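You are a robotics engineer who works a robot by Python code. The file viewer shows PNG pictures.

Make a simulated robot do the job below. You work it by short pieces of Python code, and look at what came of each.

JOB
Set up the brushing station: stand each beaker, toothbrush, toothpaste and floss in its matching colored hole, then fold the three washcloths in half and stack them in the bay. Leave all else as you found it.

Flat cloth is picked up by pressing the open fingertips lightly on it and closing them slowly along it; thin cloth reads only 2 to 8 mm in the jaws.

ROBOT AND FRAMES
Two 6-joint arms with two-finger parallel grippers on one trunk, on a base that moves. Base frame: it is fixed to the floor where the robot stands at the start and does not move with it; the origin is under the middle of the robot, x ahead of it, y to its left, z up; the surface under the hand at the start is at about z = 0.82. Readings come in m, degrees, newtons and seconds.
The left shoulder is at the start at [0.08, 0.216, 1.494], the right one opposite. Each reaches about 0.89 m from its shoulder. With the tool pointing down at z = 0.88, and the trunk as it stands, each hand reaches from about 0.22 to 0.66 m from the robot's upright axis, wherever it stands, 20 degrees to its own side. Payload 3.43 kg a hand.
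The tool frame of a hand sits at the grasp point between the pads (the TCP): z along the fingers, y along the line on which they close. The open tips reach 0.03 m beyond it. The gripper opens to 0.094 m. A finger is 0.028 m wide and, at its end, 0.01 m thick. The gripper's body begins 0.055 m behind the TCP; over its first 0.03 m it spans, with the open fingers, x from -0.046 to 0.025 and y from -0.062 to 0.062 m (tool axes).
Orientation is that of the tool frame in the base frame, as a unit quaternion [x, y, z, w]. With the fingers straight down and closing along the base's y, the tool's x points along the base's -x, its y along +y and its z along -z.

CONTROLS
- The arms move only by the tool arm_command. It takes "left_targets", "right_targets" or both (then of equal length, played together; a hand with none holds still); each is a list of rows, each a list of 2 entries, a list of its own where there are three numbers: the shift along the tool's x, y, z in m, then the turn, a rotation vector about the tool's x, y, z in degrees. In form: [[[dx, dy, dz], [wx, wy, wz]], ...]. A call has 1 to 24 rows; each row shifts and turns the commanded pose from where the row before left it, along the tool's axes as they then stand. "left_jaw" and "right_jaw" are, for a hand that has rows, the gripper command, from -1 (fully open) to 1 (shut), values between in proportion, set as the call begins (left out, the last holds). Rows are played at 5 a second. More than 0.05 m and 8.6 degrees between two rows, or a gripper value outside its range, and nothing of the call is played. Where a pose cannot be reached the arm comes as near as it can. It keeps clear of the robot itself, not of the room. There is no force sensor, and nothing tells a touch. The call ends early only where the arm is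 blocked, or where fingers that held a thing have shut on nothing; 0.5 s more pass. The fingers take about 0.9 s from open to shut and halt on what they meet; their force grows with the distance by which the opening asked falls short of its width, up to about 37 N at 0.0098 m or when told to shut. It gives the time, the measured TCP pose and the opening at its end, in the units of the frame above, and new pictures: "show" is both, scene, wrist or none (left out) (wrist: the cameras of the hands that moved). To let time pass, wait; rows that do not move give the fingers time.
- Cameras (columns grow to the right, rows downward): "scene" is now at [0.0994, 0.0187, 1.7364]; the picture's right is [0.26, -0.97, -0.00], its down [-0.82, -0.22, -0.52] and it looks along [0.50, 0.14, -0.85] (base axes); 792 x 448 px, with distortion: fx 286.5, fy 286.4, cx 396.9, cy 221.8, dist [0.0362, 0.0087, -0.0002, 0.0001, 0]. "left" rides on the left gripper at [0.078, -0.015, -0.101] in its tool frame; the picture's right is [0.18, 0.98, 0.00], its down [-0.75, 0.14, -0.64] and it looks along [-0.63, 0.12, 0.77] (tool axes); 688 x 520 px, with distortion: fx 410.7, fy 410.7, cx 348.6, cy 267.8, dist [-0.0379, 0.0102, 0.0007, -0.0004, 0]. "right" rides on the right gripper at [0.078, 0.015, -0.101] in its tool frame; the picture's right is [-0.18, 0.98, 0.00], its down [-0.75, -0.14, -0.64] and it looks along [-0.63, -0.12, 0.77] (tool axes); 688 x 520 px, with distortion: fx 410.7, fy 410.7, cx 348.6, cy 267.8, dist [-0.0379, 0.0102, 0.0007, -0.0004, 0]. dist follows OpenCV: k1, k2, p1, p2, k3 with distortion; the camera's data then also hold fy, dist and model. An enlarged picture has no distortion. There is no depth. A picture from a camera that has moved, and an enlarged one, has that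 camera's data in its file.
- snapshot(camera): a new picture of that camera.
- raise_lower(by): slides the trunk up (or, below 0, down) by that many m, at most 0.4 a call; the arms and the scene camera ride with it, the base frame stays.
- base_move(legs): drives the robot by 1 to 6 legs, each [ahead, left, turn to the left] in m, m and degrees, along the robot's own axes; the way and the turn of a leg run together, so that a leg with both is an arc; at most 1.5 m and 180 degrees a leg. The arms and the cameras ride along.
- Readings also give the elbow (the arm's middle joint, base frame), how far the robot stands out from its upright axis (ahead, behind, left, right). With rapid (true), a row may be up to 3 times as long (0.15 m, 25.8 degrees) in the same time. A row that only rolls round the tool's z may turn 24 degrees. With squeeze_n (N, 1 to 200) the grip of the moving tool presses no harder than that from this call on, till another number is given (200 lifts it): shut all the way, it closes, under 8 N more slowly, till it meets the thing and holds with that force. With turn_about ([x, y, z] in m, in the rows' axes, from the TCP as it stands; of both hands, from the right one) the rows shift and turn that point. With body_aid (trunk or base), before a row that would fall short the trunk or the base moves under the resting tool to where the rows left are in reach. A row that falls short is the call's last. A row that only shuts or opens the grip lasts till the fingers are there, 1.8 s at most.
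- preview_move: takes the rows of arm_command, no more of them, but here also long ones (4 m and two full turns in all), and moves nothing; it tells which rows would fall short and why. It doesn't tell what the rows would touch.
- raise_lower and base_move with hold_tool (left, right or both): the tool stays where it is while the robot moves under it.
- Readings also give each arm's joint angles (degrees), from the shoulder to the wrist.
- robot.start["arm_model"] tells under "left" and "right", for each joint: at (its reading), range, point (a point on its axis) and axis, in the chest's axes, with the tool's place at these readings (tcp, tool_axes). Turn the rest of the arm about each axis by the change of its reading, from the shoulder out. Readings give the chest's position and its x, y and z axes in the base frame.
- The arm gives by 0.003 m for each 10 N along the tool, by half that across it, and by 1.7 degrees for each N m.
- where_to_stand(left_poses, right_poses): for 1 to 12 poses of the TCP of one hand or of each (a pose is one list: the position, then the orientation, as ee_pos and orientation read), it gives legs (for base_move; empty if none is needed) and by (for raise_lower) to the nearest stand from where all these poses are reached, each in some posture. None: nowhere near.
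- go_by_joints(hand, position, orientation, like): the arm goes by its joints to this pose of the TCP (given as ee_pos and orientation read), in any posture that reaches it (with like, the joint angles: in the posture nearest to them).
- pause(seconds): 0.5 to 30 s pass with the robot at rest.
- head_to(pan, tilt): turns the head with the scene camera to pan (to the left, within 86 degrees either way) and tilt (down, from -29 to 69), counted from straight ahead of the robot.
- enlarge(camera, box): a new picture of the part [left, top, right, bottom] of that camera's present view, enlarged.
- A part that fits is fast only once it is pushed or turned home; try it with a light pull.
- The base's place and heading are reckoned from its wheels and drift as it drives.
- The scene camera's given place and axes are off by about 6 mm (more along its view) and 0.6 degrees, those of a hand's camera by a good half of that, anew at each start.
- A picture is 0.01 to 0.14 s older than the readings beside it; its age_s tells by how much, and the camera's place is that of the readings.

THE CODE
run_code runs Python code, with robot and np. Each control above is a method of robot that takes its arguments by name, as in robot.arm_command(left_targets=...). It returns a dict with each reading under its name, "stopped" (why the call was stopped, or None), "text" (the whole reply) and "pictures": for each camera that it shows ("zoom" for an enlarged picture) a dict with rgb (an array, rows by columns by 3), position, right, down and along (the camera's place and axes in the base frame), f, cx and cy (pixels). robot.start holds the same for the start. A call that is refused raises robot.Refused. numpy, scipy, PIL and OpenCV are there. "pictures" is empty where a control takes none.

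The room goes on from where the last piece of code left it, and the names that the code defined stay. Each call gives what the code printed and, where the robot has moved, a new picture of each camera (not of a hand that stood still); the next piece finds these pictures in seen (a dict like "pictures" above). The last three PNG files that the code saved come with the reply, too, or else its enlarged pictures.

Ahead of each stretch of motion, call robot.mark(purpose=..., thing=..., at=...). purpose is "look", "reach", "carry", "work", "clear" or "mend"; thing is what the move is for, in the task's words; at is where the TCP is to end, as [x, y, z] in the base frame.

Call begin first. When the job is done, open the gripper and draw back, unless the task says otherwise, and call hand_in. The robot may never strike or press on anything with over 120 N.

Request:
begin()

```text
The code runs in /workdir/runs/start0.
t: 0.0
left_ee_pos: [0.569, 0.2882, 1.0359]
left_orientation: [0.001, 1.0, -0.001, 0.0]
left_grip_width: 0.0939
left_joint angles: [8.5, 23.9, 0.0, 84.2, 0.1, -108.1, -8.6]
left_elbow: [0.259, 0.242, 1.178]
right_ee_pos: [0.5966, -0.2198, 1.0951]
right_orientation: [0.0, 1.0, 0.0, 0.0]
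right_grip_width: 0.0939
right_joint angles: [0.5, 30.0, 0.0, 85.3, 0.0, -115.2, -0.5]
right_elbow: [0.293, -0.217, 1.199]
trunk travel left (down, up): [-0.826, 0.014]
robot x, y, heading: [0.0006, 0.001, -0.0]
stands out: [0.64, 0.33, 0.35, 0.3]
chest position: [0.0004, 0.0, 1.494]
chest axes: [[1.0, 0.0, -0.0003], [0.0, 1.0, 0.0], [0.0003, 0.0, 1.0]]
head pan, tilt: [15.1, 58.5]
at 0 s; pictures: scene, right, left
```

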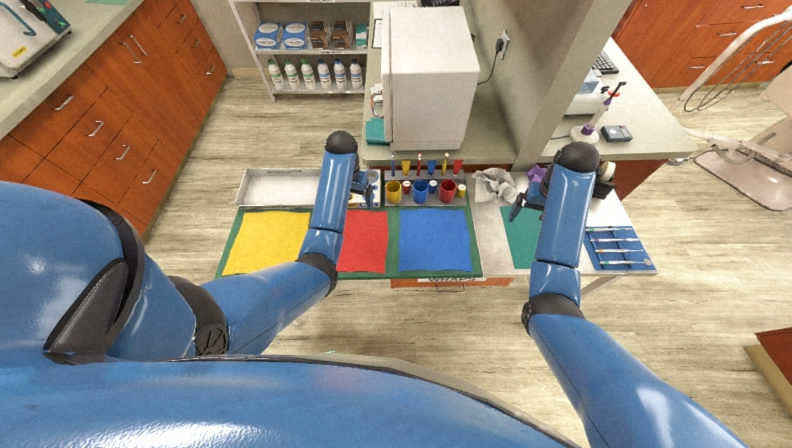

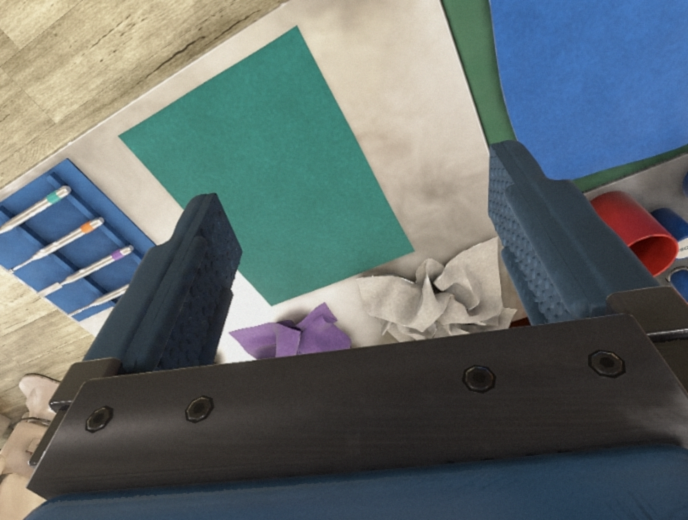

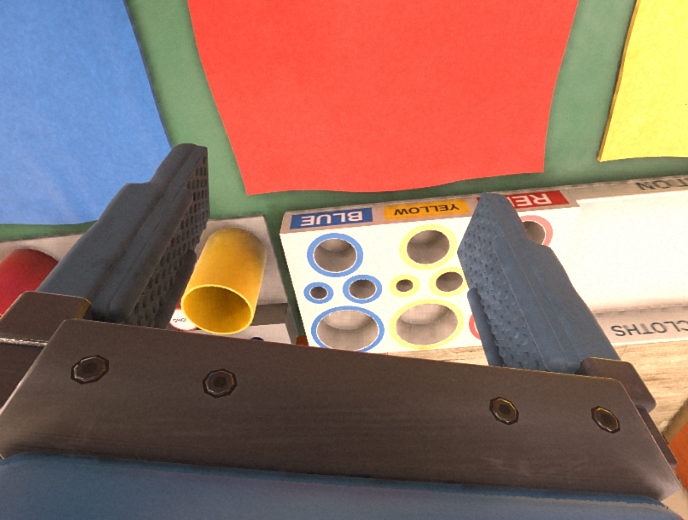

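```python
import numpy as np, cv2
from PIL import Image
print(robot.start.keys())
for k,v in robot.start.items():
    if k not in('pictures',): print(k, v)
for c,p in robot.start['pictures'].items():
    print(c,{k:v for k,v in p.items() if k!='rgb'})
z1=robot.enlarge(camera='scene',box=[370,140,502,215])
z2=robot.enlarge(camera='scene',box=[210,140,510,310])
z3=robot.enlarge(camera='left',box=[150,160,600,400])
```

```text
dict_keys(['stopped', 'text', 't', 'left_ee_pos', 'left_orientation', 'left_grip_width', 'left_joint angles', 'left_elbow', 'right_ee_pos', 'right_orientation', 'right_grip_width', 'right_joint angles', 'right_elbow', 'trunk travel left (down, up)', 'robot x, y, heading', 'stands out', 'chest position', 'chest axes', 'head pan, tilt', 'pictures', 'arm_model'])
stopped None
text t: 0.0
left_ee_pos: [0.569, 0.2882, 1.0359]
left_orientation: [0.001, 1.0, -0.001, 0.0]
left_grip_width: 0.0939
left_joint angles: [8.5, 23.9, 0.0, 84.2, 0.1, -108.1, -8.6]
left_elbow: [0.259, 0.242, 1.178]
right_ee_pos: [0.5966, -0.2198, 1.0951]
right_orientation: [0.0, 1.0, 0.0, 0.0]
right_grip_width: 0.0939
right_joint angles: [0.5, 30.0, 0.0, 85.3, 0.0, -115.2, -0.5]
right_elbow: [0.293, -0.217, 1.199]
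trunk travel left (down, up): [-0.826, 0.014]
robot x, y, heading: [0.0006, 0.001, -0.0]
stands out: [0.64, 0.33, 0.35, 0.3]
chest position: [0.0004, 0.0, 1.494]
chest axes: [[1.0, 0.0, -0.0003], [0.0, 1.0, 0.0], [0.0003, 0.0, 1.0]]
head pan, tilt: [15.1, 58.5]
t 0.0
left_ee_pos [0.569, 0.2882, 1.0359]
left_orientation [0.001, 1.0, -0.001, 0.0]
left_grip_width 0.0939
left_joint angles [8.5, 23.9, 0.0, 84.2, 0.1, -108.1, -8.6]
left_elbow [0.259, 0.242, 1.178]
right_ee_pos [0.5966, -0.2198, 1.0951]
right_orientation [0.0, 1.0, 0.0, 0.0]
right_grip_width 0.0939
right_joint angles [0.5, 30.0, 0.0, 85.3, 0.0, -115.2, -0.5]
right_elbow [0.293, -0.217, 1.199]
trunk travel left (down, up) [-0.826, 0.014]
robot x, y, heading [0.0006, 0.001, -0.0]
stands out [0.64, 0.33, 0.35, 0.3]
chest position [0.0004, 0.0, 1.494]
chest axes [[1.0, 0.0, -0.0003], [0.0, 1.0, 0.0], [0.0003, 0.0, 1.0]]
head pan, tilt [15.1, 58.5]
arm_model {'left': {'at': [8.47, 23.91, 0.0, 84.16, 0.08, -108.08, -8.58], 'range': [[-107.0, 107.0], [-66.0, 124.0], [0.0, 0.0], [2.0, 147.0], [-164.0, 164.0], [-115.0, 115.0], [-172.0, 172.0]], 'point': [[0.0795, 0.2156, 0.1021], [0.0796, 0.2156, 0.0002], [0.1232, 0.2221, -0.0991], [0.2584, 0.2422, -0.316], [0.3654, 0.2582, -0.3197], [0.5684, 0.2884, -0.2526], [0.5684, 0.2883, -0.3226]], 'axis': [[-0.0003, 0.0, 1.0], [0.1474, -0.9891, 0.0], [0.0, 0.0, 0.0], [0.1474, -0.9891, 0.0], [-0.9402, -0.1401, -0.3105], [0.1469, -0.9891, 0.0014], [-0.0004, 0.0013, 1.0]], 'slides': [False, False, False, False, False, False, False], 'tcp': [0.5685, 0.2882, -0.4576], 'tool_axes': [[-1.0, 0.0023, -0.0004], [0.0023, 1.0, -0.0013], [0.0004, -0.0013, -1.0]]}, 'right': {'at': [0.46, 29.95, 0.0, 85.26, 0.0, -115.17, -0.45], 'range': [[-107.0, 107.0], [-66.0, 124.0], [0.0, 0.0], [2.0, 147.0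], [-164.0, 164.0], [-115.0, 115.0], [-172.0, 172.0]], 'point': [[0.0795, -0.2157, 0.1021], [0.0796, -0.2157, 0.0002], [0.1339, -0.2161, -0.094], [0.2927, -0.2174, -0.2953], [0.4004, -0.2182, -0.2854], [0.5957, -0.2198, -0.1934], [0.5958, -0.2198, -0.2634]], 'axis': [[0.0003, 0.0, -1.0], [-0.0081, -1.0, 0.0], [0.0, 0.0, 0.0], [-0.0081, -1.0, 0.0], [0.9046, -0.0073, 0.4263], [-0.008, -1.0, -0.0001], [0.0011, 0.0001, -1.0]], 'slides': [False, False, False, False, False, False, False], 'tcp': [0.5959, -0.2198, -0.3984], 'tool_axes': [[-1.0, 0.0002, -0.0011], [0.0002, 1.0, 0.0001], [0.0011, 0.0001, -1.0]]}}
scene {'position': array([0.0994, 0.0187, 1.7364]), 'right': array([ 2.610e-01, -9.653e-01, -1.000e-04]), 'down': array([-0.8231, -0.2226, -0.5224]), 'along': array([ 0.5043,  0.1364, -0.8527]), 'f': 286.5, 'cx': 396.9, 'cy': 221.8, 'fy': 286.4, 'dist': array([ 0.0362,  0.0087, -0.0002,  0.0001,  0.    ]), 'model': 'radial', 'age_s': 0.031}
right {'position': array([ 0.5183, -0.2045,  1.1957]), 'right': array([0.1843, 0.9829, 0.001 ]), 'down': array([ 0.7531, -0.1419,  0.6423]), 'along': array([ 0.6315, -0.1177, -0.7664]), 'f': 410.7, 'cx': 348.6, 'cy': 267.8, 'fy': 410.7, 'dist': array([-0.0379,  0.0102,  0.0007, -0.0004,  0.    ]), 'model': 'radial', 'age_s': 0.032}
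left {'position': array([0.4909, 0.2752, 1.1363]), 'right': array([-1.818e-01,  9.833e-01, -5.000e-04]), 'down': array([0.7541, 0.1398, 0.6418]), 'along': array([ 0.6312,  0.1162, -0.767 ]), 'f': 410.7, 'cx': 348.6, 'cy': 267.8, 'fy': 410.7, 'dist': array([-0.0379,  0.0102,  0.0007, -0.0004,  0.    ]), 'model': 'radial', 'age_s': 0.052}
at 0 s; pictures: 002_zoom.png, 003_zoom.png, 004_zoom.png
```

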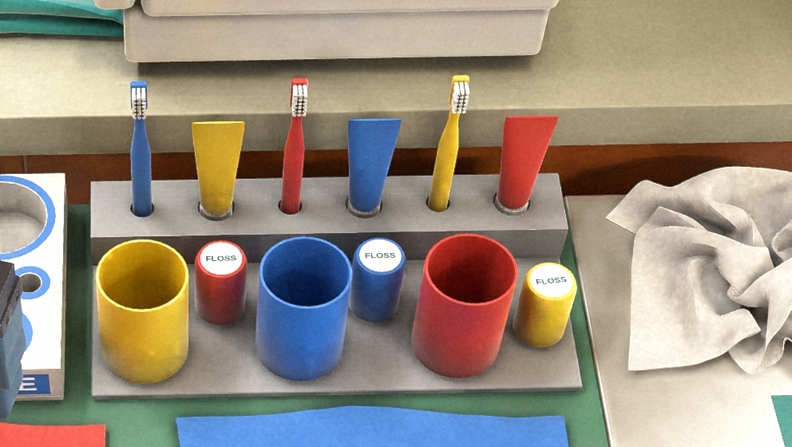

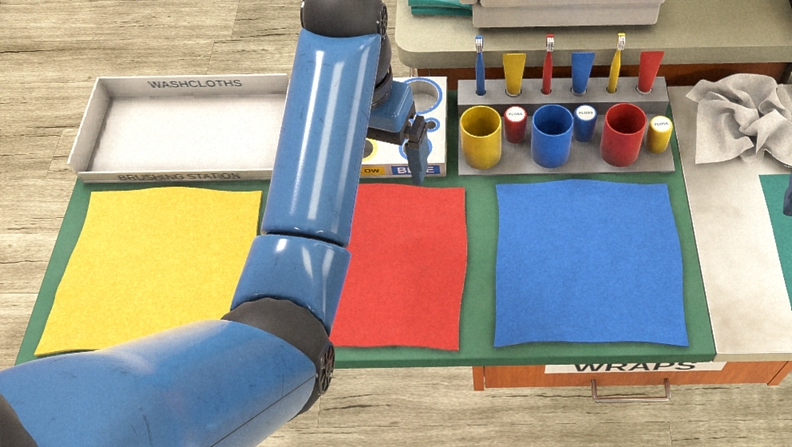

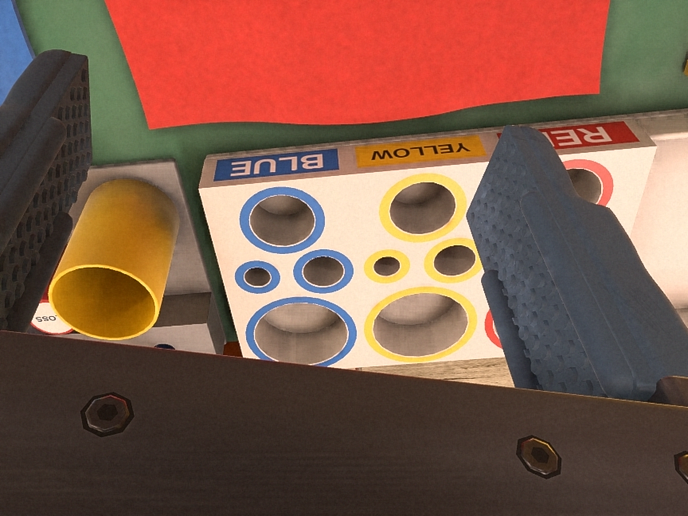

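```python
from scipy.spatial.transform import Rotation as Rot
np.set_printoptions(precision=4,suppress=True,linewidth=160)
def ray(p,u,v):
    fx=p['f']; fy=p.get('fy',fx)
    if 'dist' in p and p['dist'] is not None and np.any(p['dist']):
        K=np.array([[fx,0,p['cx']],[0,fy,p['cy']],[0,0,1]])
        n=cv2.undistortPointsIter(np.array([[[u,v]]],float),K,np.array(p['dist'],float),None,None,(3,50,1e-10))[0,0]
    else: n=((u-p['cx'])/fx,(v-p['cy'])/fy)
    d=n[0]*np.array(p['right'])+n[1]*np.array(p['down'])+np.array(p['along'])
    return np.array(p['position']),d/np.linalg.norm(d)
def onz(p,u,v,z):
    o,d=ray(p,u,v); return o+d*(z-o[2])/d[2]
def proj(p,X):
    X=np.atleast_2d(np.array(X,float))-p['position']
    c=np.stack([X@p['right'],X@p['down'],X@p['along']],1)
    x=c[:,0]/c[:,2]; y=c[:,1]/c[:,2]
    if 'dist' in p and p['dist'] is not None:
        k1,k2,p1,p2,k3=p['dist']; r2=x*x+y*y; s=1+k1*r2+k2*r2**2+k3*r2**3
        x,y=x*s+2*p1*x*y+p2*(r2+2*x*x), y*s+p1*(r2+2*y*y)+2*p2*x*y
    return np.stack([p['f']*x+p['cx'],p.get('fy',p['f'])*y+p['cy']],1)
def tri(*obs):
    A=np.zeros((3,3));b=np.zeros(3);rs=[]
    for p,u,v in obs:
        o,d=ray(p,u,v);M=np.eye(3)-np.outer(d,d);A+=M;b+=M@o;rs.append((o,M))
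    X=np.linalg.solve(A,b)
    return X,[round(float(np.linalg.norm(M@(X-o))),4) for o,M in rs]
Z1=z1['pictures']['zoom'];Z2=z2['pictures']['zoom'];Z3=z3['pictures']['zoom']
S0=robot.start['pictures']
for Z in (Z1,Z2,Z3): print({k:v for k,v in Z.items() if k!='rgb'},Z['rgb'].shape)
print('blue cloth',[onz(Z2,*q,0.82) for q in [(497,184),(667,184),(688,346),(495,346)]])
print('red cloth',[onz(Z2,*q,0.82) for q in [(464,188),(458,350)]])
print('yellow cloth',[onz(Z2,*q,0.82) for q in [(91,190),(262,190),(35,354)]])
print('mat',[onz(Z2,*q,0.82) for q in [(715,360),(20,362)]])
print('red corner tri',tri((Z2,464,188),(Z3,149,128)))
print('yellow corner tri',tri((Z2,262,190),(S0['left'],599,160)))
print('yellow beaker top',tri((Z1,143,274),(Z3,105,302)))
z4=robot.enlarge(camera='scene',box=[225,150,395,235])
z5=robot.enlarge(camera='scene',box=[330,150,420,215])
z6=robot.enlarge(camera='left',box=[260,180,560,370])
```

```text
{'position': array([0.0994, 0.0187, 1.7364]), 'right': array([ 0.261 , -0.9653, -0.0001]), 'down': array([-0.8231, -0.2226, -0.5224]), 'along': array([ 0.5043,  0.1364, -0.8527]), 'f': 1712.4, 'cx': 163.8, 'cy': 487.2, 'age_s': 0.031} (447, 792, 3)
{'position': array([0.0994, 0.0187, 1.7364]), 'right': array([ 0.261 , -0.9653, -0.0001]), 'down': array([-0.8231, -0.2226, -0.5224]), 'along': array([ 0.5043,  0.1364, -0.8527]), 'f': 756.2, 'cx': 490.2, 'cy': 215.1, 'age_s': 0.031} (447, 792, 3)
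{'position': array([0.4909, 0.2752, 1.1363]), 'right': array([-0.1818,  0.9833, -0.0005]), 'down': array([0.7541, 0.1398, 0.6418]), 'along': array([ 0.6312,  0.1162, -0.767 ]), 'f': 619.1, 'cx': 302.5, 'cy': 239.4, 'age_s': 0.052} (516, 688, 3)
blue cloth [array([0.6953, 0.1696, 0.82  ]), array([ 0.76  , -0.0696,  0.82  ]), array([ 0.5173, -0.1315,  0.82  ]), array([0.4526, 0.1078, 0.82  ])]
red cloth [array([0.676 , 0.2141, 0.82  ]), array([0.435 , 0.1522, 0.82  ])]
yellow cloth [array([0.5315, 0.7355, 0.82  ]), array([0.5962, 0.496 , 0.82  ]), array([0.2887, 0.6723, 0.82  ])]
mat [array([ 0.5074, -0.1671,  0.82  ]), array([0.2743, 0.6847, 0.82  ])]
red corner tri (array([0.6909, 0.218 , 0.8031]), [0.0036, 0.0036])
yellow corner tri (array([0.5878, 0.4879, 0.8414]), [0.0035, 0.0035])
yellow beaker top (array([0.752 , 0.2099, 0.8914]), [0.0045, 0.0045])
at 0 s; pictures: 005_zoom.png, 006_zoom.png, 007_zoom.png
```

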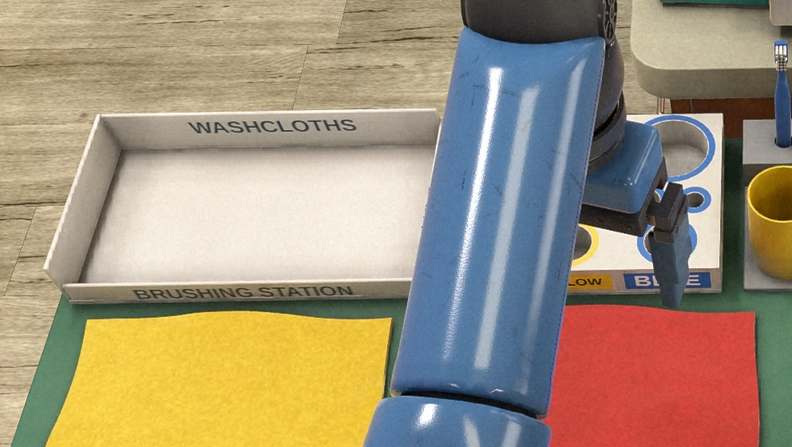

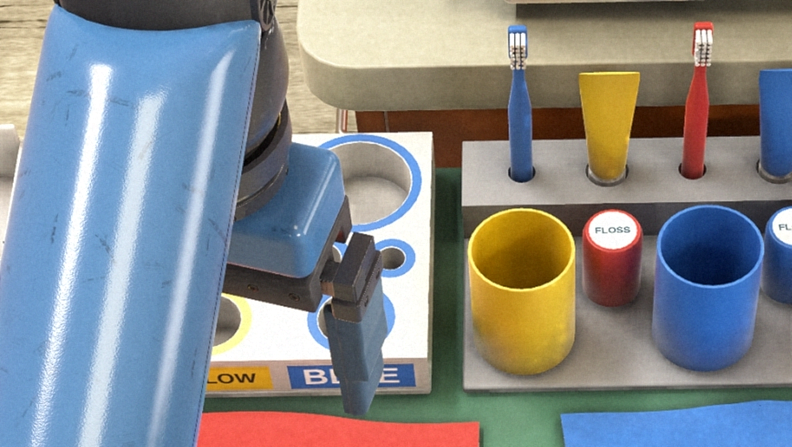

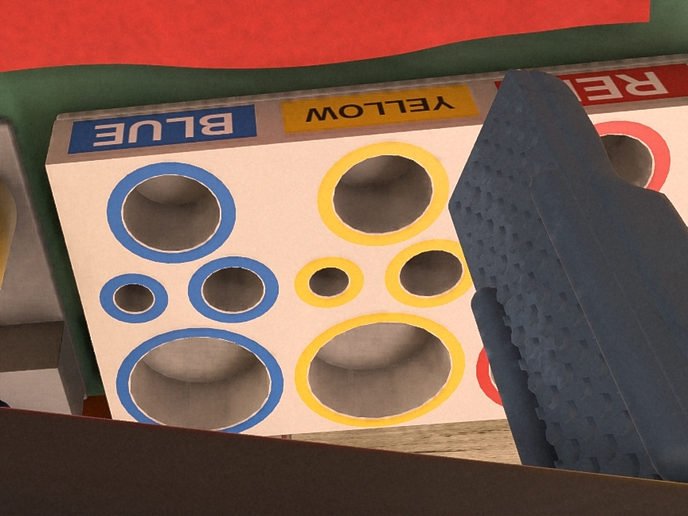

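```python
z7=robot.enlarge(camera='scene',box=[340,230,700,400])
z8=robot.enlarge(camera='scene',box=[330,0,700,210])
TH=np.radians(15.1)
U=np.array([np.cos(TH),np.sin(TH),0]);V=np.array([-np.sin(TH),np.cos(TH),0]);W=np.array([0,0,1.])
RT=np.stack([U,V,W],1)
def T2B(p): return RT@np.array(p,float)
def B2T(p): return RT.T@np.array(p,float)
Z4,Z5,Z6=[z['pictures']['zoom'] for z in (z4,z5,z6)]
for nm,a,b in [('station front right top',(Z5,431,358),(Z6,47,164)),('blue brush hole',(Z5,394,258),(Z6,133,298)),('blue beaker hole',(Z5,360,184),(Z6,199,384)),('BLUE label tr',(Z5,413,364),(Z6,68,154)),('BLUE label tl',(Z5,288,366),(Z6,256,138)),('YEL label tr',(Z5,269,367),(Z6,284,134))]:
    X,r=tri(a,b);print(nm,B2T(X),r)
R0=Rot.from_quat([0,1,0,0])
def ori(yaw=0,tilt=0):
    # yaw relative to table frame; tilt: fingers lean forward
    return Rot.from_euler('z',np.degrees(TH)+yaw,degrees=True)*Rot.from_euler('y',-tilt,degrees=True)*R0
poses=[list(T2B(p))+list(ori().as_quat()) for p in [(0.86,0.0,0.95),(0.86,-0.24,0.93),(0.8,-0.24,0.86),(0.8,0.3,0.95),(0.84,0.28,0.9),(0.84,0.28,1.0)]]
print(robot.where_to_stand(left_poses=poses)['text'])
print(robot.where_to_stand(right_poses=poses)['text'])
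```

```text
station front right top [0.7551 0.0577 0.8237] [0.0041, 0.0041]
blue brush hole [0.8187 0.0829 0.836 ] [0.0057, 0.0057]
blue beaker hole [0.8623 0.106  0.8495] [0.0066, 0.0066]
BLUE label tr [0.7498 0.0675 0.8253] [0.0041, 0.0041]
BLUE label tl [0.7746 0.1437 0.787 ] [0.0035, 0.0035]
YEL label tr [0.7827 0.1569 0.7738] [0.0032, 0.0032]
legs: [[0.3, 0.0, 0.0], [0.0, 0.0, -30.0]]
by: 0.0
legs: [[0.225, 0.225, 0.0], [0.0, 0.0, 30.0]]
by: -0.1
at 0 s; pictures: scene, 008_zoom.png, 009_zoom.png
```

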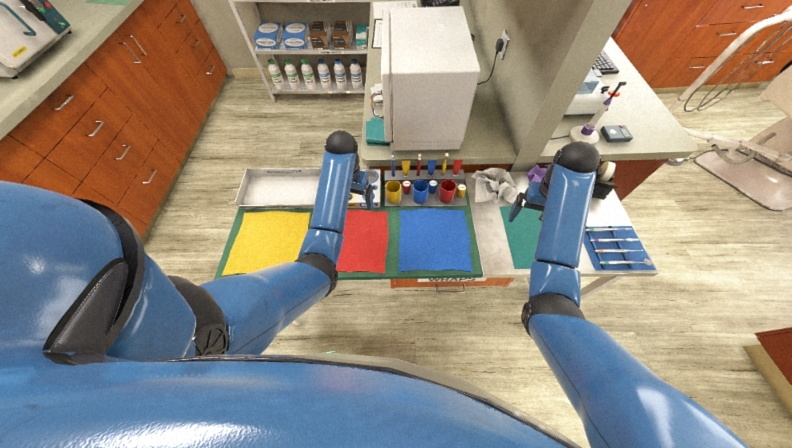

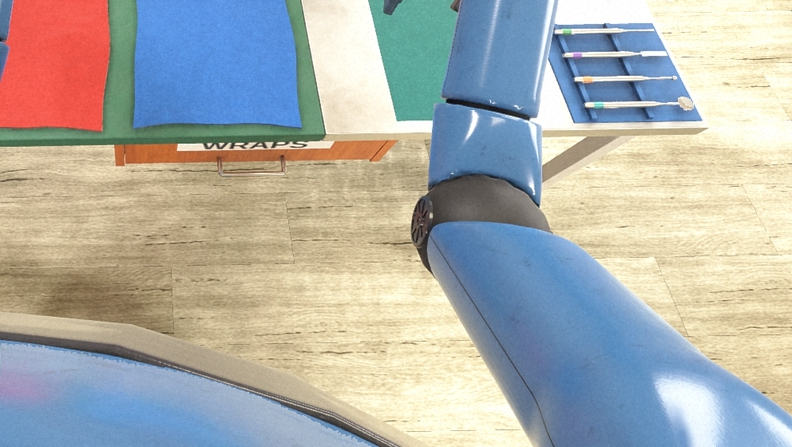

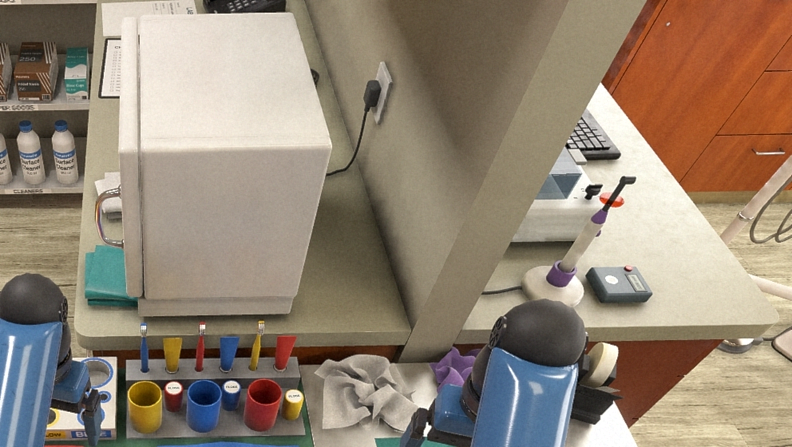

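```python
from scipy.optimize import least_squares
AM=robot.start['arm_model']
def fk(side,q,full=False):
    m=AM[side];R=np.eye(3);t=np.zeros(3);pts=[]
    for i in range(7):
        a=np.array(m['axis'][i]);p=np.array(m['point'][i])
        pts.append(R@p+t)
        if not a.any(): continue
        Ri=Rot.from_rotvec(a/np.linalg.norm(a)*np.radians(q[i]-m['at'][i])).as_matrix()
        t=t+R@(p-Ri@p);R=R@Ri
    P=R@np.array(m['tcp'])+t;A=R@np.array(m['tool_axes']).T
    return (P,A,pts) if full else (P,A)
def ik(side,P,Rm,q0=None):
    m=AM[side];idx=[0,1,3,4,5,6]
    q0=np.array(m['at'] if q0 is None else q0,float)
    lo=np.array([m['range'][i][0] for i in idx],float)-25;hi=np.array([m['range'][i][1] for i in idx],float)+25
    lo[2]=-10
    def f(x):
        q=np.zeros(7);q[idx]=x;p,A=fk(side,q)
        return np.r_[(p-P)*1000,Rot.from_matrix(A.T@Rm).as_rotvec()*200]
    s=least_squares(f,np.clip(q0[idx],lo+1,hi-1),bounds=(lo,hi),xtol=1e-6,ftol=1e-6,max_nfev=60)
    q=np.zeros(7);q[idx]=s.x
    return q,np.linalg.norm(s.fun)
def chk(side,pT,yaw,tilt,bu,bv,h):
    P=np.array(pT)-[bu,bv,h]
    Rm=(Rot.from_euler('z',yaw,degrees=True)*Rot.from_euler('y',-tilt,degrees=True)*R0).as_matrix()
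    q,e=ik(side,P,Rm)
    return q,e
pts={'yfloss':(0.8,-0.235,0.85),'ybeak':(0.78,0.0,0.88),'ybeak up':(0.78,0.0,0.97),'rpaste':(0.86,-0.22,0.92),'bbrush':(0.86,0.0,0.93),'bbrush up':(0.8,0.05,1.02),'rbeakhole':(0.85,0.28,0.88),'rfloss':(0.76,0.28,0.86)}
for tilt in (0,20,30):
  for h in (1.494,1.42,1.36):
    print(tilt,h,[(k,int(q[3]),int(q[5]),int(e)) for k,p in pts.items() for q,e in [chk('right',p,0,tilt,0.23,0.25,h)]])
Z8=z8['pictures']['zoom']
for z in (0.86,0.9,0.94): print(z,'counter edge',B2T(onz(Z8,200,335,z)),'autoclave foot',B2T(onz(Z8,140,316,z)),B2T(onz(Z8,290,314,z)))
```

```text
0 1.494 [('yfloss', 12, -54, 21), ('ybeak', 60, -81, 0), ('ybeak up', 79, -98, 0), ('rpaste', 12, -61, 19), ('bbrush', 44, -80, 0), ('bbrush up', 82, -105, 0), ('rbeakhole', 12, -56, 28), ('rfloss', 36, -69, 0)]
0 1.42 [('yfloss', 37, -76, 0), ('ybeak', 77, -95, 0), ('ybeak up', 90, -111, 0), ('rpaste', 31, -80, 0), ('bbrush', 62, -95, 0), ('bbrush up', 91, -117, 0), ('rbeakhole', 21, -72, 0), ('rfloss', 60, -87, 0)]
0 1.36 [('yfloss', 55, -90, 0), ('ybeak', 86, -106, 0), ('ybeak up', 97, -120, 0), ('rpaste', 48, -94, 0), ('bbrush', 71, -106, 0), ('bbrush up', 96, -126, 0), ('rbeakhole', 46, -89, 0), ('rfloss', 72, -99, 0)]
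20 1.494 [('yfloss', 33, -49, 0), ('ybeak', 75, -64, 0), ('ybeak up', 93, -80, 0), ('rpaste', 40, -59, 0), ('bbrush', 67, -68, 0), ('bbrush up', 97, -88, 0), ('rbeakhole', 28, -49, 0), ('rfloss', 57, -59, 0)]
20 1.42 [('yfloss', 60, -68, 0), ('ybeak', 90, -78, 0), ('ybeak up', 104, -93, 0), ('rpaste', 60, -75, 0), ('bbrush', 80, -81, 0), ('bbrush up', 106, -101, 0), ('rbeakhole', 56, -69, 0), ('rfloss', 75, -74, 0)]
20 1.36 [('yfloss', 72, -79, 0), ('ybeak', 100, -88, 0), ('ybeak up', 110, -104, 0), ('rpaste', 70, -85, 0), ('bbrush', 89, -91, 0), ('bbrush up', 111, -111, 0), ('rbeakhole', 68, -80, 0), ('rfloss', 86, -85, 0)]
30 1.494 [('yfloss', 40, -44, 0), ('ybeak', 79, -52, 0), ('ybeak up', 97, -69, 0), ('rpaste', 48, -53, 0), ('bbrush', 72, -58, 0), ('bbrush up', 101, -77, 0), ('rbeakhole', 39, -45, 0), ('rfloss', 60, -52, 0)]
30 1.42 [('yfloss', 64, -60, 0), ('ybeak', 94, -66, 0), ('ybeak up', 108, -82, 0), ('rpaste', 67, -67, 0), ('bbrush', 86, -71, 0), ('bbrush up', 111, -90, 0), ('rbeakhole', 62, -61, 0), ('rfloss', 78, -66, 0)]
30 1.36 [('yfloss', 77, -71, 0), ('ybeak', 104, -77, 0), ('ybeak up', 115, -93, 0), ('rpaste', 77, -78, 0), ('bbrush', 94, -81, 0), ('bbrush up', 116, -100, 0), ('rbeakhole', 74, -72, 0), ('rfloss', 89, -76, 0)]
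0.86 counter edge [ 0.9417 -0.0971  0.86  ] autoclave foot [0.9915 0.0173 0.86  ] [ 0.997  -0.2742  0.86  ]
0.9 counter edge [ 0.9033 -0.093   0.9   ] autoclave foot [0.9509 0.0162 0.9   ] [ 0.9561 -0.2621  0.9   ]
0.94 counter edge [ 0.8649 -0.089   0.94  ] autoclave foot [0.9102 0.015  0.94  ] [ 0.9152 -0.2499  0.94  ]
at 0 s; pictures: none, as the robot has not moved
```

```python
goal=T2B([0.225,0.25,0])
half=TH/2
leg=Rot.from_euler('z',-half).apply(goal)/ (np.sin(half)/half)
print(goal,leg)
robot.mark(purpose='reach',thing='beaker',at=list(map(float,T2B([0.82,0.03,1.095]))))
r=robot.base_move(legs=[[float(leg[0]),float(leg[1]),15.1]])
print(r['text'])
last=r
```

```text
[0.1521 0.3    0.    ] [0.1908 0.2782 0.    ]
t: 3.1
left_ee_pos: [0.6315, 0.7348, 1.035]
left_orientation: [-0.13, 0.992, -0.001, -0.001]
left_grip_width: 0.0939
left_joint angles: [8.5, 23.9, 0.0, 84.1, 0.1, -108.1, -8.6]
left_elbow: [0.343, 0.609, 1.178]
right_ee_pos: [0.7899, 0.2512, 1.0951]
right_orientation: [-0.131, 0.991, -0.001, 0.0]
right_grip_width: 0.0939
right_joint angles: [0.5, 30.0, 0.0, 85.3, 0.0, -115.2, -0.5]
right_elbow: [0.496, 0.174, 1.199]
trunk travel left (down, up): [-0.826, 0.014]
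robot x, y, heading: [0.1558, 0.3079, 15.2]
stands out: [0.64, 0.39, 0.35, 0.36]
chest position: [0.1573, 0.3095, 1.494]
chest axes: [[0.9658, 0.2594, -0.001], [-0.2594, 0.9658, -0.0012], [0.0007, 0.0014, 1.0]]
head pan, tilt: [15.1, 58.5]
at 3 s; pictures: scene, right, left
```

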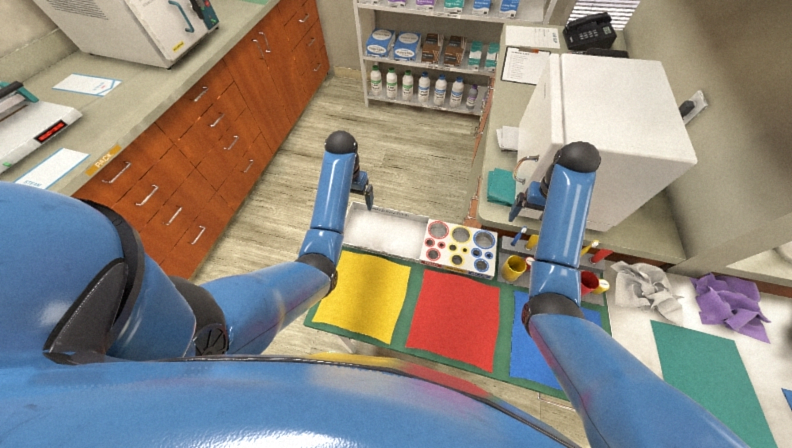

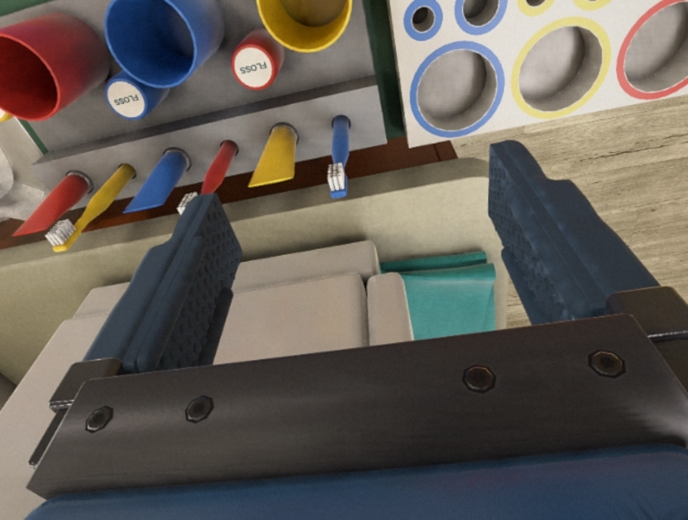

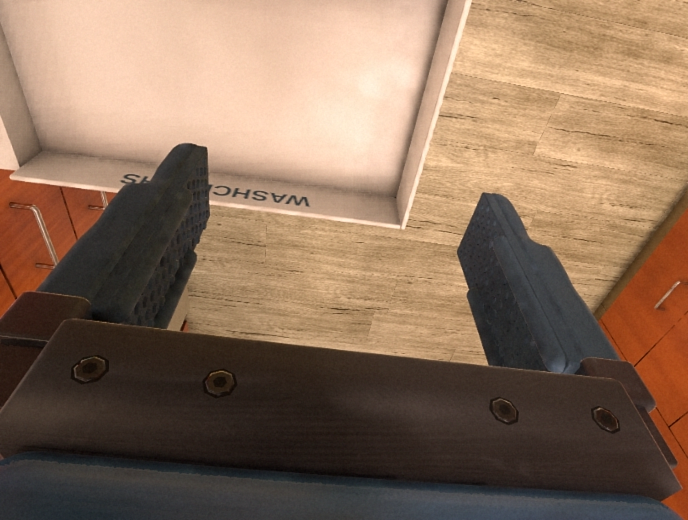

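```python
S1={k:dict(v) for k,v in seen.items()}
for c,p in S1.items(): print(c,{k:v for k,v in p.items() if k!='rgb'})
def zoom(cam,box):
    return robot.enlarge(camera=cam,box=box)['pictures']['zoom']
A1=zoom('scene',[400,208,532,283])
A2=zoom('right',[0,0,390,290])
A3=zoom('right',[380,0,688,230])
r=robot.snapshot(camera='scene');print(r['text'])
```

```text
scene {'position': array([0.2481, 0.3535, 1.7363]), 'right': array([ 0.5025, -0.8646,  0.0009]), 'down': array([-0.7375, -0.4292, -0.5214]), 'along': array([ 0.4512,  0.2614, -0.8533]), 'f': 286.5, 'cx': 396.9, 'cy': 221.8, 'fy': 286.4, 'dist': array([ 0.0362,  0.0087, -0.0002,  0.0001,  0.    ]), 'model': 'radial', 'age_s': 0.025}
right {'position': array([0.7106, 0.2459, 1.1956]), 'right': array([-0.0774,  0.997 , -0.0003]), 'down': array([0.7646, 0.0595, 0.6418]), 'along': array([ 0.6399,  0.0494, -0.7669]), 'f': 410.7, 'cx': 348.6, 'cy': 267.8, 'fy': 410.7, 'dist': array([-0.0379,  0.0102,  0.0007, -0.0004,  0.    ]), 'model': 'radial', 'age_s': 0.026}
left {'position': array([0.5598, 0.7023, 1.1354]), 'right': array([-0.4309,  0.9024, -0.0014]), 'down': array([0.6922, 0.3315, 0.6411]), 'along': array([ 0.579 ,  0.2753, -0.7675]), 'f': 410.7, 'cx': 348.6, 'cy': 267.8, 'fy': 410.7, 'dist': array([-0.0379,  0.0102,  0.0007, -0.0004,  0.    ]), 'model': 'radial', 'age_s': 0.046}
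taken
at 3 s; pictures: 015_zoom.png, 016_zoom.png, 017_zoom.png
```

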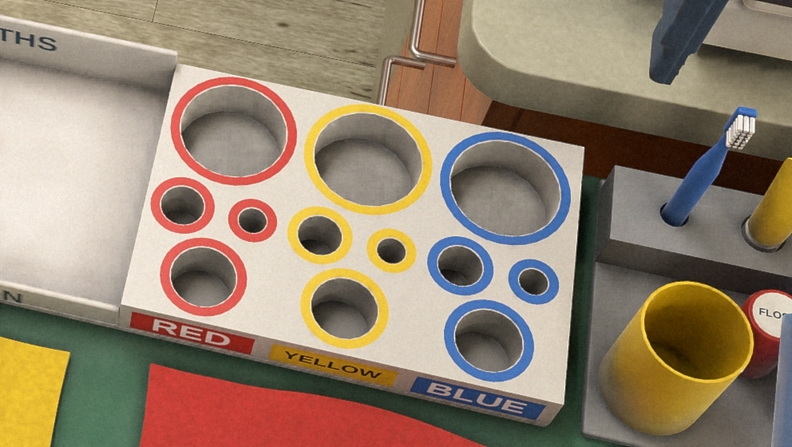

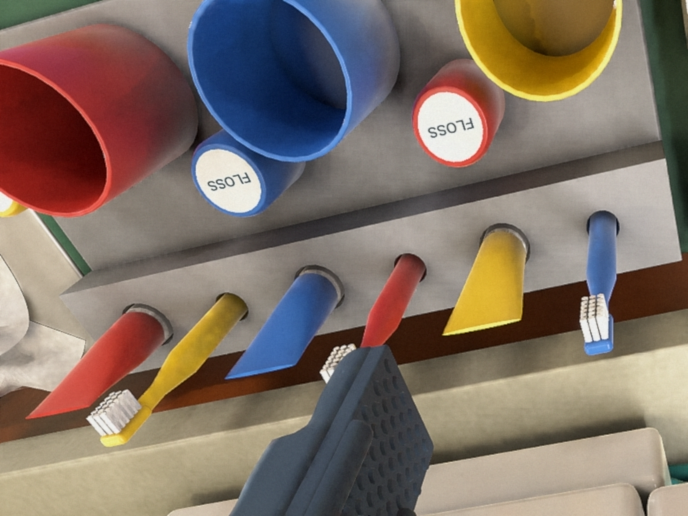

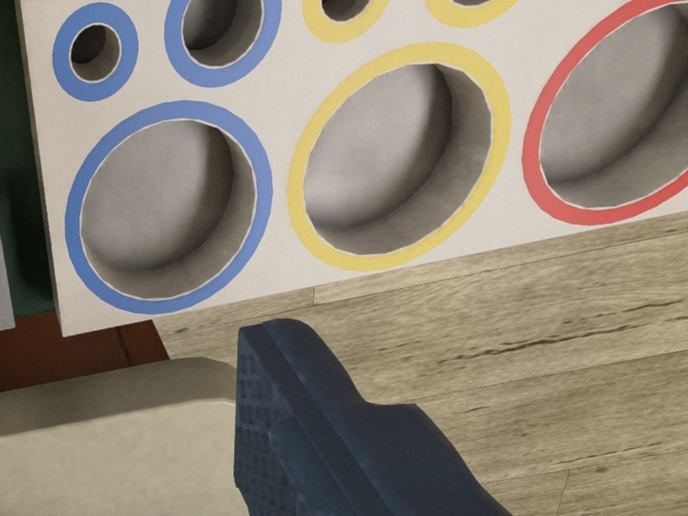

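```python
print({k:v for k,v in A1.items() if k!='rgb'});print({k:v for k,v in A2.items() if k!='rgb'})
for nm,a,b in [('st back right',(A1,585,147),(A3,61,335)),('blue beaker hole',(A1,505,187),(A3,168,208)),('yel beaker hole',(A1,368,159),(A3,398,158)),('blue brush hole',(A1,533,282),(A3,95,52)),
  ('rack back left',(A1,614,167),(A2,682,261)),('rack front left',(A1,596,235),(A2,667,159)),('bbrush hole',(A1,675,215),(A2,602,224)),('bbrush top',(A1,747,108),(A2,599,350)),('rfloss top',(A1,773,313),(A2,451,127))]:
    X,r=tri(a,b);print(nm,B2T(X),r)
def cmask(rgb,col):
    h=cv2.cvtColor(rgb,cv2.COLOR_RGB2HSV).astype(int);H,S,Vv=h[...,0],h[...,1],h[...,2]
    if col=='red': m=((H<8)|(H>170))&(S>110)
    if col=='yellow': m=(H>17)&(H<35)&(S>100)
    if col=='blue': m=(H>100)&(H<125)&(S>80)
    return (m&(Vv>60)).astype(np.uint8)
def fitcirc(P):
    A=np.c_[2*P,np.ones(len(P))];b=(P**2).sum(1);s=np.linalg.lstsq(A,b,rcond=None)[0]
    c=s[:2];r=np.sqrt(s[2]+c@c);return c,r,np.std(np.linalg.norm(P-c,axis=1)-r)
def onzs(p,uv,z):
    uv=np.asarray(uv,float).reshape(-1,2)
    fx=p['f']; fy=p.get('fy',fx)
    if p.get('dist') is not None:
        K=np.array([[fx,0,p['cx']],[0,fy,p['cy']],[0,0,1]])
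        n=cv2.undistortPointsIter(uv[:,None,:],K,np.array(p['dist'],float),None,None,(3,50,1e-10))[:,0]
    else: n=(uv-[p['cx'],p['cy']])/fx
    d=n[:,:1]*p['right']+n[:,1:]*p['down']+p['along']
    X=p['position']+d*((z-p['position'][2])/d[:,2])[:,None]
    return X@RT
def rings(p,z,minpts=40):
    out=[]
    for col in ('red','yellow','blue'):
        cs,hier=cv2.findContours(cmask(p['rgb'],col),cv2.RETR_CCOMP,cv2.CHAIN_APPROX_NONE)
        for c,h in zip(cs,hier[0] if hier is not None else []):
            if len(c)<minpts: continue
            P=onzs(p,c[:,0,:],z)[:,:2];cc,r,sd=fitcirc(P)
            if sd<0.0007 and r>0.005: out.append((col,'in' if h[3]>=0 else 'out',cc.round(4),round(r,4),round(sd,5)))
    return out
for p in (A1,A3):
    for o in rings(p,0.85): print(o)
    print()
```

```text
{'position': array([0.2481, 0.3535, 1.7363]), 'right': array([ 0.5025, -0.8646,  0.0009]), 'down': array([-0.7375, -0.4292, -0.5214]), 'along': array([ 0.4512,  0.2614, -0.8533]), 'f': 1710.5, 'cx': -13.1, 'cy': 82.1, 'age_s': 0.025}
{'position': array([0.7106, 0.2459, 1.1956]), 'right': array([-0.0774,  0.997 , -0.0003]), 'down': array([0.7646, 0.0595, 0.6418]), 'along': array([ 0.6399,  0.0494, -0.7669]), 'f': 703.3, 'cx': 615.8, 'cy': 474.3, 'age_s': 0.026}
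st back right [0.8883 0.0716 0.8815] [0.0047, 0.0047]
blue beaker hole [0.8525 0.1122 0.8766] [0.0042, 0.0042]
yel beaker hole [0.8517 0.1891 0.8738] [0.0037, 0.0037]
blue brush hole [0.803  0.0905 0.866 ] [0.0056, 0.0056]
rack back left [0.8835 0.0543 0.8769] [0.0062, 0.0062]
rack front left [0.8463 0.0549 0.8552] [0.0036, 0.0036]
bbrush hole [0.8619 0.0193 0.8734] [0.0062, 0.0062]
bbrush top [0.8549 0.0241 1.0006] [0.0046, 0.0046]
rfloss top [ 0.8138 -0.037   0.8684] [0.005, 0.005]
('red', 'out', array([0.7621, 0.2647]), np.float64(0.0241), np.float64(0.00018))
('red', 'in', array([0.7622, 0.2648]), np.float64(0.0196), np.float64(0.00017))
('red', 'out', array([0.8046, 0.2442]), np.float64(0.0137), np.float64(0.00017))
('red', 'in', array([0.8045, 0.2442]), np.float64(0.0091), np.float64(0.00016))
('red', 'out', array([0.8037, 0.2853]), np.float64(0.0181), np.float64(0.00021))
('red', 'in', array([0.8037, 0.2854]), np.float64(0.0136), np.float64(0.00018))
('red', 'out', array([0.8609, 0.266 ]), np.float64(0.037), np.float64(0.00024))
('red', 'in', array([0.861 , 0.2661]), np.float64(0.0326), np.float64(0.00021))
('yellow', 'out', array([0.7637, 0.1843]), np.float64(0.0244), np.float64(0.00017))
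('yellow', 'in', array([0.7638, 0.1843]), np.float64(0.0194), np.float64(0.00019))
('yellow', 'out', array([0.8061, 0.1638]), np.float64(0.0139), np.float64(0.00018))
('yellow', 'in', array([0.8064, 0.1638]), np.float64(0.0088), np.float64(0.00032))
('yellow', 'out', array([0.8053, 0.205 ]), np.float64(0.0184), np.float64(0.0002))
('yellow', 'in', array([0.8055, 0.205 ]), np.float64(0.0133), np.float64(0.00031))
('yellow', 'out', array([0.8626, 0.1857]), np.float64(0.0373), np.float64(0.00021))
('yellow', 'in', array([0.8627, 0.1858]), np.float64(0.0323), np.float64(0.00023))
('blue', 'out', array([0.7653, 0.1038]), np.float64(0.0242), np.float64(0.0002))
('blue', 'in', array([0.7654, 0.1037]), np.float64(0.0196), np.float64(0.00016))
('blue', 'out', array([0.8078, 0.0832]), np.float64(0.0137), np.float64(0.00018))
('blue', 'in', array([0.8078, 0.0832]), np.float64(0.0091), np.float64(0.00018))
('blue', 'out', array([0.8069, 0.1245]), np.float64(0.0181), np.float64(0.00018))
('blue', 'in', array([0.807 , 0.1245]), np.float64(0.0136), np.float64(0.00016))
('blue', 'out', array([0.8643, 0.1053]), np.float64(0.0371), np.float64(0.00024))
('blue', 'in', array([0.8643, 0.1053]), np.float64(0.0327), np.float64(0.00021))

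('yellow', 'out', array([0.9442, 0.3064]), np.float64(0.0064), np.float64(0.00026))
('yellow', 'out', array([0.8652, 0.2011]), np.float64(0.0377), np.float64(0.00017))
('yellow', 'in', array([0.8652, 0.201 ]), np.float64(0.0331), np.float64(0.00011))
('blue', 'out', array([0.8674, 0.1194]), np.float64(0.0377), np.float64(0.00013))
('blue', 'in', array([0.8675, 0.1196]), np.float64(0.0331), np.float64(0.00012))
('blue', 'out', array([0.8101, 0.0966]), np.float64(0.014), np.float64(9e-05))
('blue', 'in', array([0.8101, 0.0966]), np.float64(0.0092), np.float64(9e-05))
at 3 s; pictures: none, as the robot has not moved
```

```python
F1=zoom('right',[150,170,290,276])
F2=zoom('right',[460,120,600,226])
F3=zoom('right',[0,100,688,520])
def toolpose(r,side):
    return np.array(r[side+'_ee_pos']),Rot.from_quat(r[side+'_orientation']).as_matrix()
r=robot.snapshot(camera='right');print(r.keys())
P,Rm=toolpose(last,'right')
p=S1['right']
print(Rm.T@(p['position']-P),Rm.T@p['right'],Rm.T@p['down'],Rm.T@p['along'])
print(last['right_ee_pos'],last['right_orientation'])
```

```text
dict_keys(['stopped', 'text', 'taken', 'pictures'])
[ 0.078   0.0153 -0.1005] [-0.1843  0.9829 -0.0017] [-0.7536 -0.1425 -0.6417] [-0.631 -0.117  0.767]
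[0.7899, 0.2512, 1.0951] [-0.131, 0.991, -0.001, 0.0]
at 3 s; pictures: 019_zoom.png, 020_zoom.png, 021_zoom.png
```

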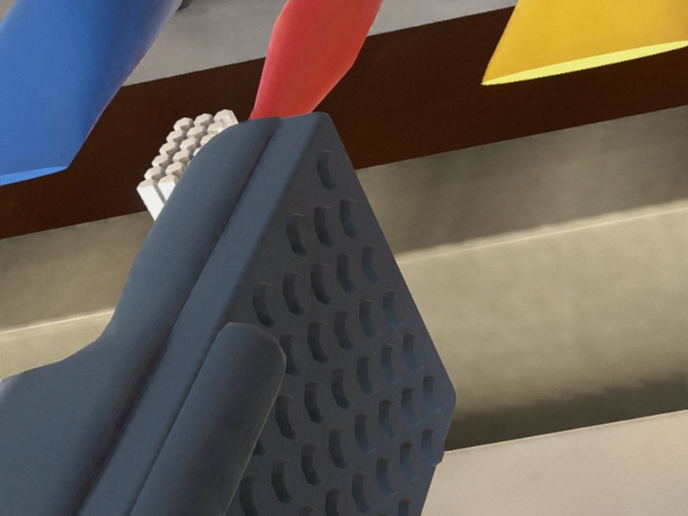

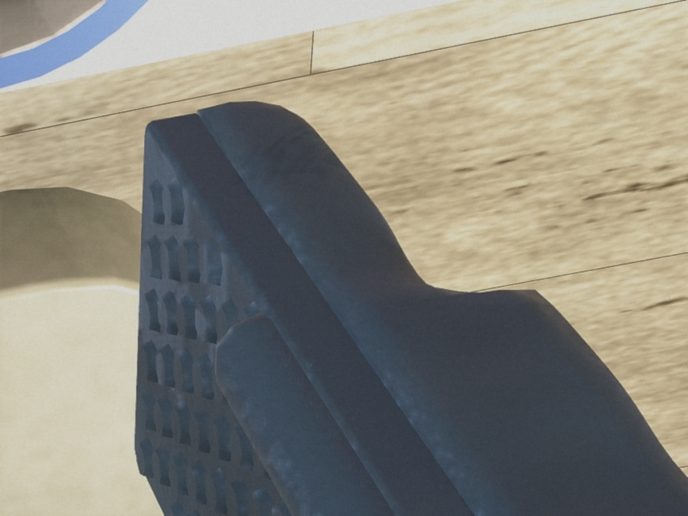

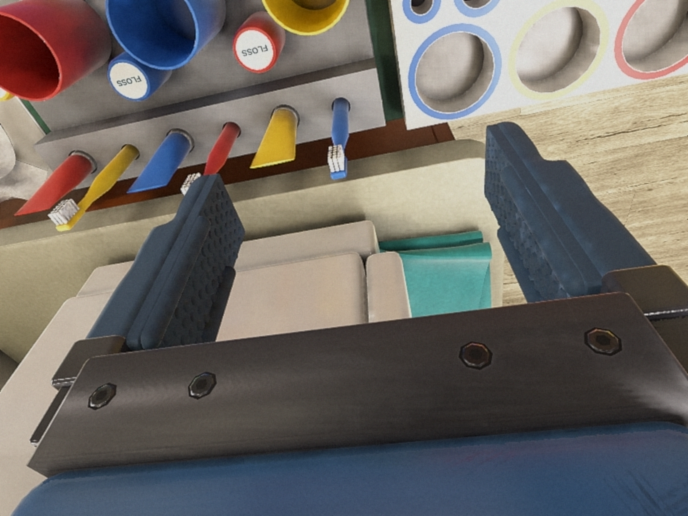

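```python
CR0=np.array([[-0.1843,0.9829,0.0],[-0.7535,-0.1413,-0.6420],[-0.6311,-0.1183,0.7666]]).T  # columns right, down, along in tool axes (nominal)
def ortho(M):
    u,s,vt=np.linalg.svd(M);return u@vt
# better nominal from start picture (orientation there from arm model)
Ra=np.array(AM['right']['tool_axes']).T; Ra=np.array(robot.start['chest axes']).T@Ra
p=S0['right'];Cn=np.stack([p['right'],p['down'],p['along']],1)
CR0=ortho(Ra.T@Cn);ct0=Ra.T@(p['position']-np.array(robot.start['right_ee_pos']))
print(CR0.T,ct0)
Ral=np.array(robot.start['chest axes']).T@np.array(AM['left']['tool_axes']).T
p=S0['left'];CL0=ortho(Ral.T@np.stack([p['right'],p['down'],p['along']],1));ctl0=Ral.T@(p['position']-np.array(robot.start['left_ee_pos']))
print(CL0.T,ctl0)
def nrm(p,u,v):
    if p.get('dist') is not None:
        K=np.array([[p['f'],0,p['cx']],[0,p.get('fy',p['f']),p['cy']],[0,0,1]])
        n=cv2.undistortPointsIter(np.array([[[u,v]]],float),K,np.array(p['dist'],float),None,None,(3,50,1e-10))[0,0]
        return np.array([n[0],n[1],1])
    return np.array([(u-p['cx'])/p['f'],(v-p['cy'])/p['f'],1])
for nm,p,u,v,y in [('L near',F1,329,112,-0.047),('L far',F1,457,398,-0.047),('R near',F2,146,122,0.047),('R far',F2,135,470,0.047)]:
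    d=CR0@nrm(p,u,v);print(nm,ct0+d*(y-ct0[1])/d[1])
G1=zoom('right',[70,380,230,440]);G2=zoom('right',[455,335,635,405])
```

```text
[[-0.1841  0.9829 -0.0007]
 [-0.7537 -0.1417 -0.6418]
 [-0.6309 -0.1176  0.7669]] [ 0.0782  0.0153 -0.1007]
[[ 0.1841  0.9829 -0.0007]
 [-0.7538  0.1407 -0.6419]
 [-0.6308  0.1187  0.7668]] [ 0.0781 -0.0133 -0.1004]
L near [ 0.0124 -0.047   0.0341]
L far [-0.016  -0.047   0.0342]
R near [0.0228 0.047  0.014 ]
R far [-0.0025  0.047   0.0136]
at 3 s; pictures: 023_zoom.png, 024_zoom.png
```

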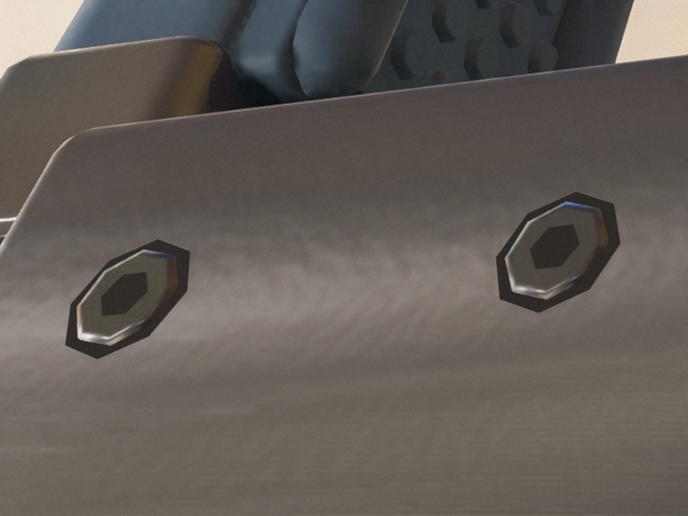

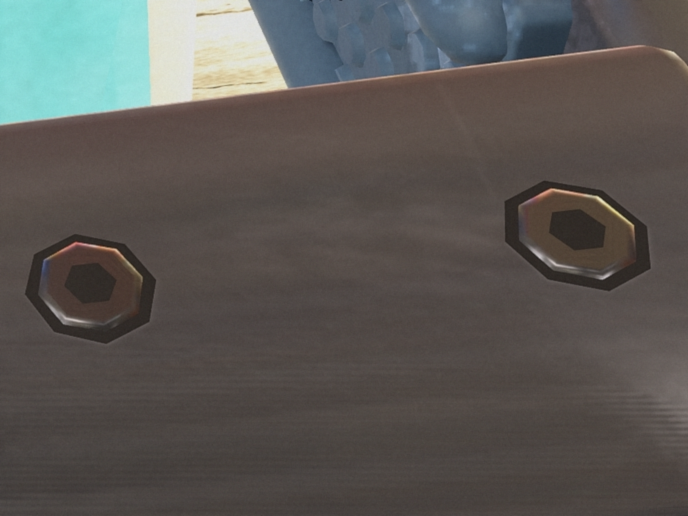

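```python
def camR(p): return ortho(np.stack([p['right'],p['down'],p['along']],1))
def corr(p,e):
    q=dict(p);R=camR(p);Rn=R@Rot.from_rotvec(e[3:]).as_matrix()
    q['position']=np.array(p['position'])+R@e[:3];q['right'],q['down'],q['along']=Rn[:,0],Rn[:,1],Rn[:,2]
    return q
# gripper features: (left obs, right obs, y or None, prior xz)
GF=[(nrm(F1,329,112),nrm(F2,146,122),0.047,(0.0138,0.0297)),(nrm(F1,457,398),nrm(F2,135,470),0.047,(-0.0138,0.0297)),
    (nrm(G1,125,293),nrm(G2,577,229),None,(0.025,-0.065)),(nrm(G1,555,246),nrm(G2,89,283),None,(0.025,-0.065))]
def gres(e,g):
    Rn=CR0@Rot.from_rotvec(e[3:]).as_matrix();t=ct0+CR0@e[:3];out=[]
    for i,(a,b,y,xz) in enumerate(GF):
        X=g[3*i:3*i+3]
        for n,s in((a,-1),(b,1)):
            c=Rn.T@(X*[1,s,1]-t);out+=list((c[:2]/c[2]-n[:2])/0.0012)
        if y: out+=[(X[1]-y)/0.0004,(X[0]-xz[0])/0.001,(X[2]-xz[1])/0.0015]
        else: out+=[(X[0]-xz[0])/0.003]
    out+=[(g[0]+g[3])/0.0004,(g[2]-g[5])/0.0003]
    return out
g0=np.array([0.014,0.047,0.03,-0.014,0.047,0.03,0.025,0.045,-0.065,0.025,0.028,-0.065])
def f(x): return np.r_[gres(x[:6],x[6:]),x[:3]/0.003,x[3:6]/np.radians(0.3)]
s=least_squares(f,np.r_[np.zeros(6),g0],x_scale=0.001)
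eR=s.x[:6];print('dt tool',CR0@eR[:3],'rot tool deg',np.degrees(CR0@eR[3:]));print(s.x[6:].reshape(-1,3));print(s.fun.round(1))
g0=s.x[6:]
for o in rings(corr(A3,eR),0.857): print(o)
```

```text
dt tool [-0.0024 -0.0036  0.0025] rot tool deg [-0.0574  0.0021  0.0094]
[[ 0.0138  0.0471  0.0294]
 [-0.0138  0.0471  0.0294]
 [ 0.025   0.0379 -0.0643]
 [ 0.0255  0.0206 -0.0646]]
[-0.5 -1.5 -0.   1.5  0.2  0.  -0.2  0.7  2.5 -0.2 -2.5  0.3 -0.  -0.2 -0.  -0.5  0.   0.4  0.  -0.  -0.2  0.   0.1  0.2  0.   0.1 -1.   0.2  1.3  0.   0.1
  0.1]
('yellow', 'out', array([0.9415, 0.2962]), np.float64(0.0062), np.float64(0.00025))
('yellow', 'out', array([0.8645, 0.1938]), np.float64(0.0367), np.float64(0.00016))
('yellow', 'in', array([0.8646, 0.1937]), np.float64(0.0322), np.float64(0.00011))
('blue', 'out', array([0.8666, 0.1143]), np.float64(0.0367), np.float64(0.00013))
('blue', 'in', array([0.8667, 0.1145]), np.float64(0.0322), np.float64(0.00011))
('blue', 'out', array([0.8108, 0.0921]), np.float64(0.0136), np.float64(8e-05))
('blue', 'in', array([0.8109, 0.0921]), np.float64(0.0089), np.float64(9e-05))
at 3 s; pictures: none, as the robot has not moved
```

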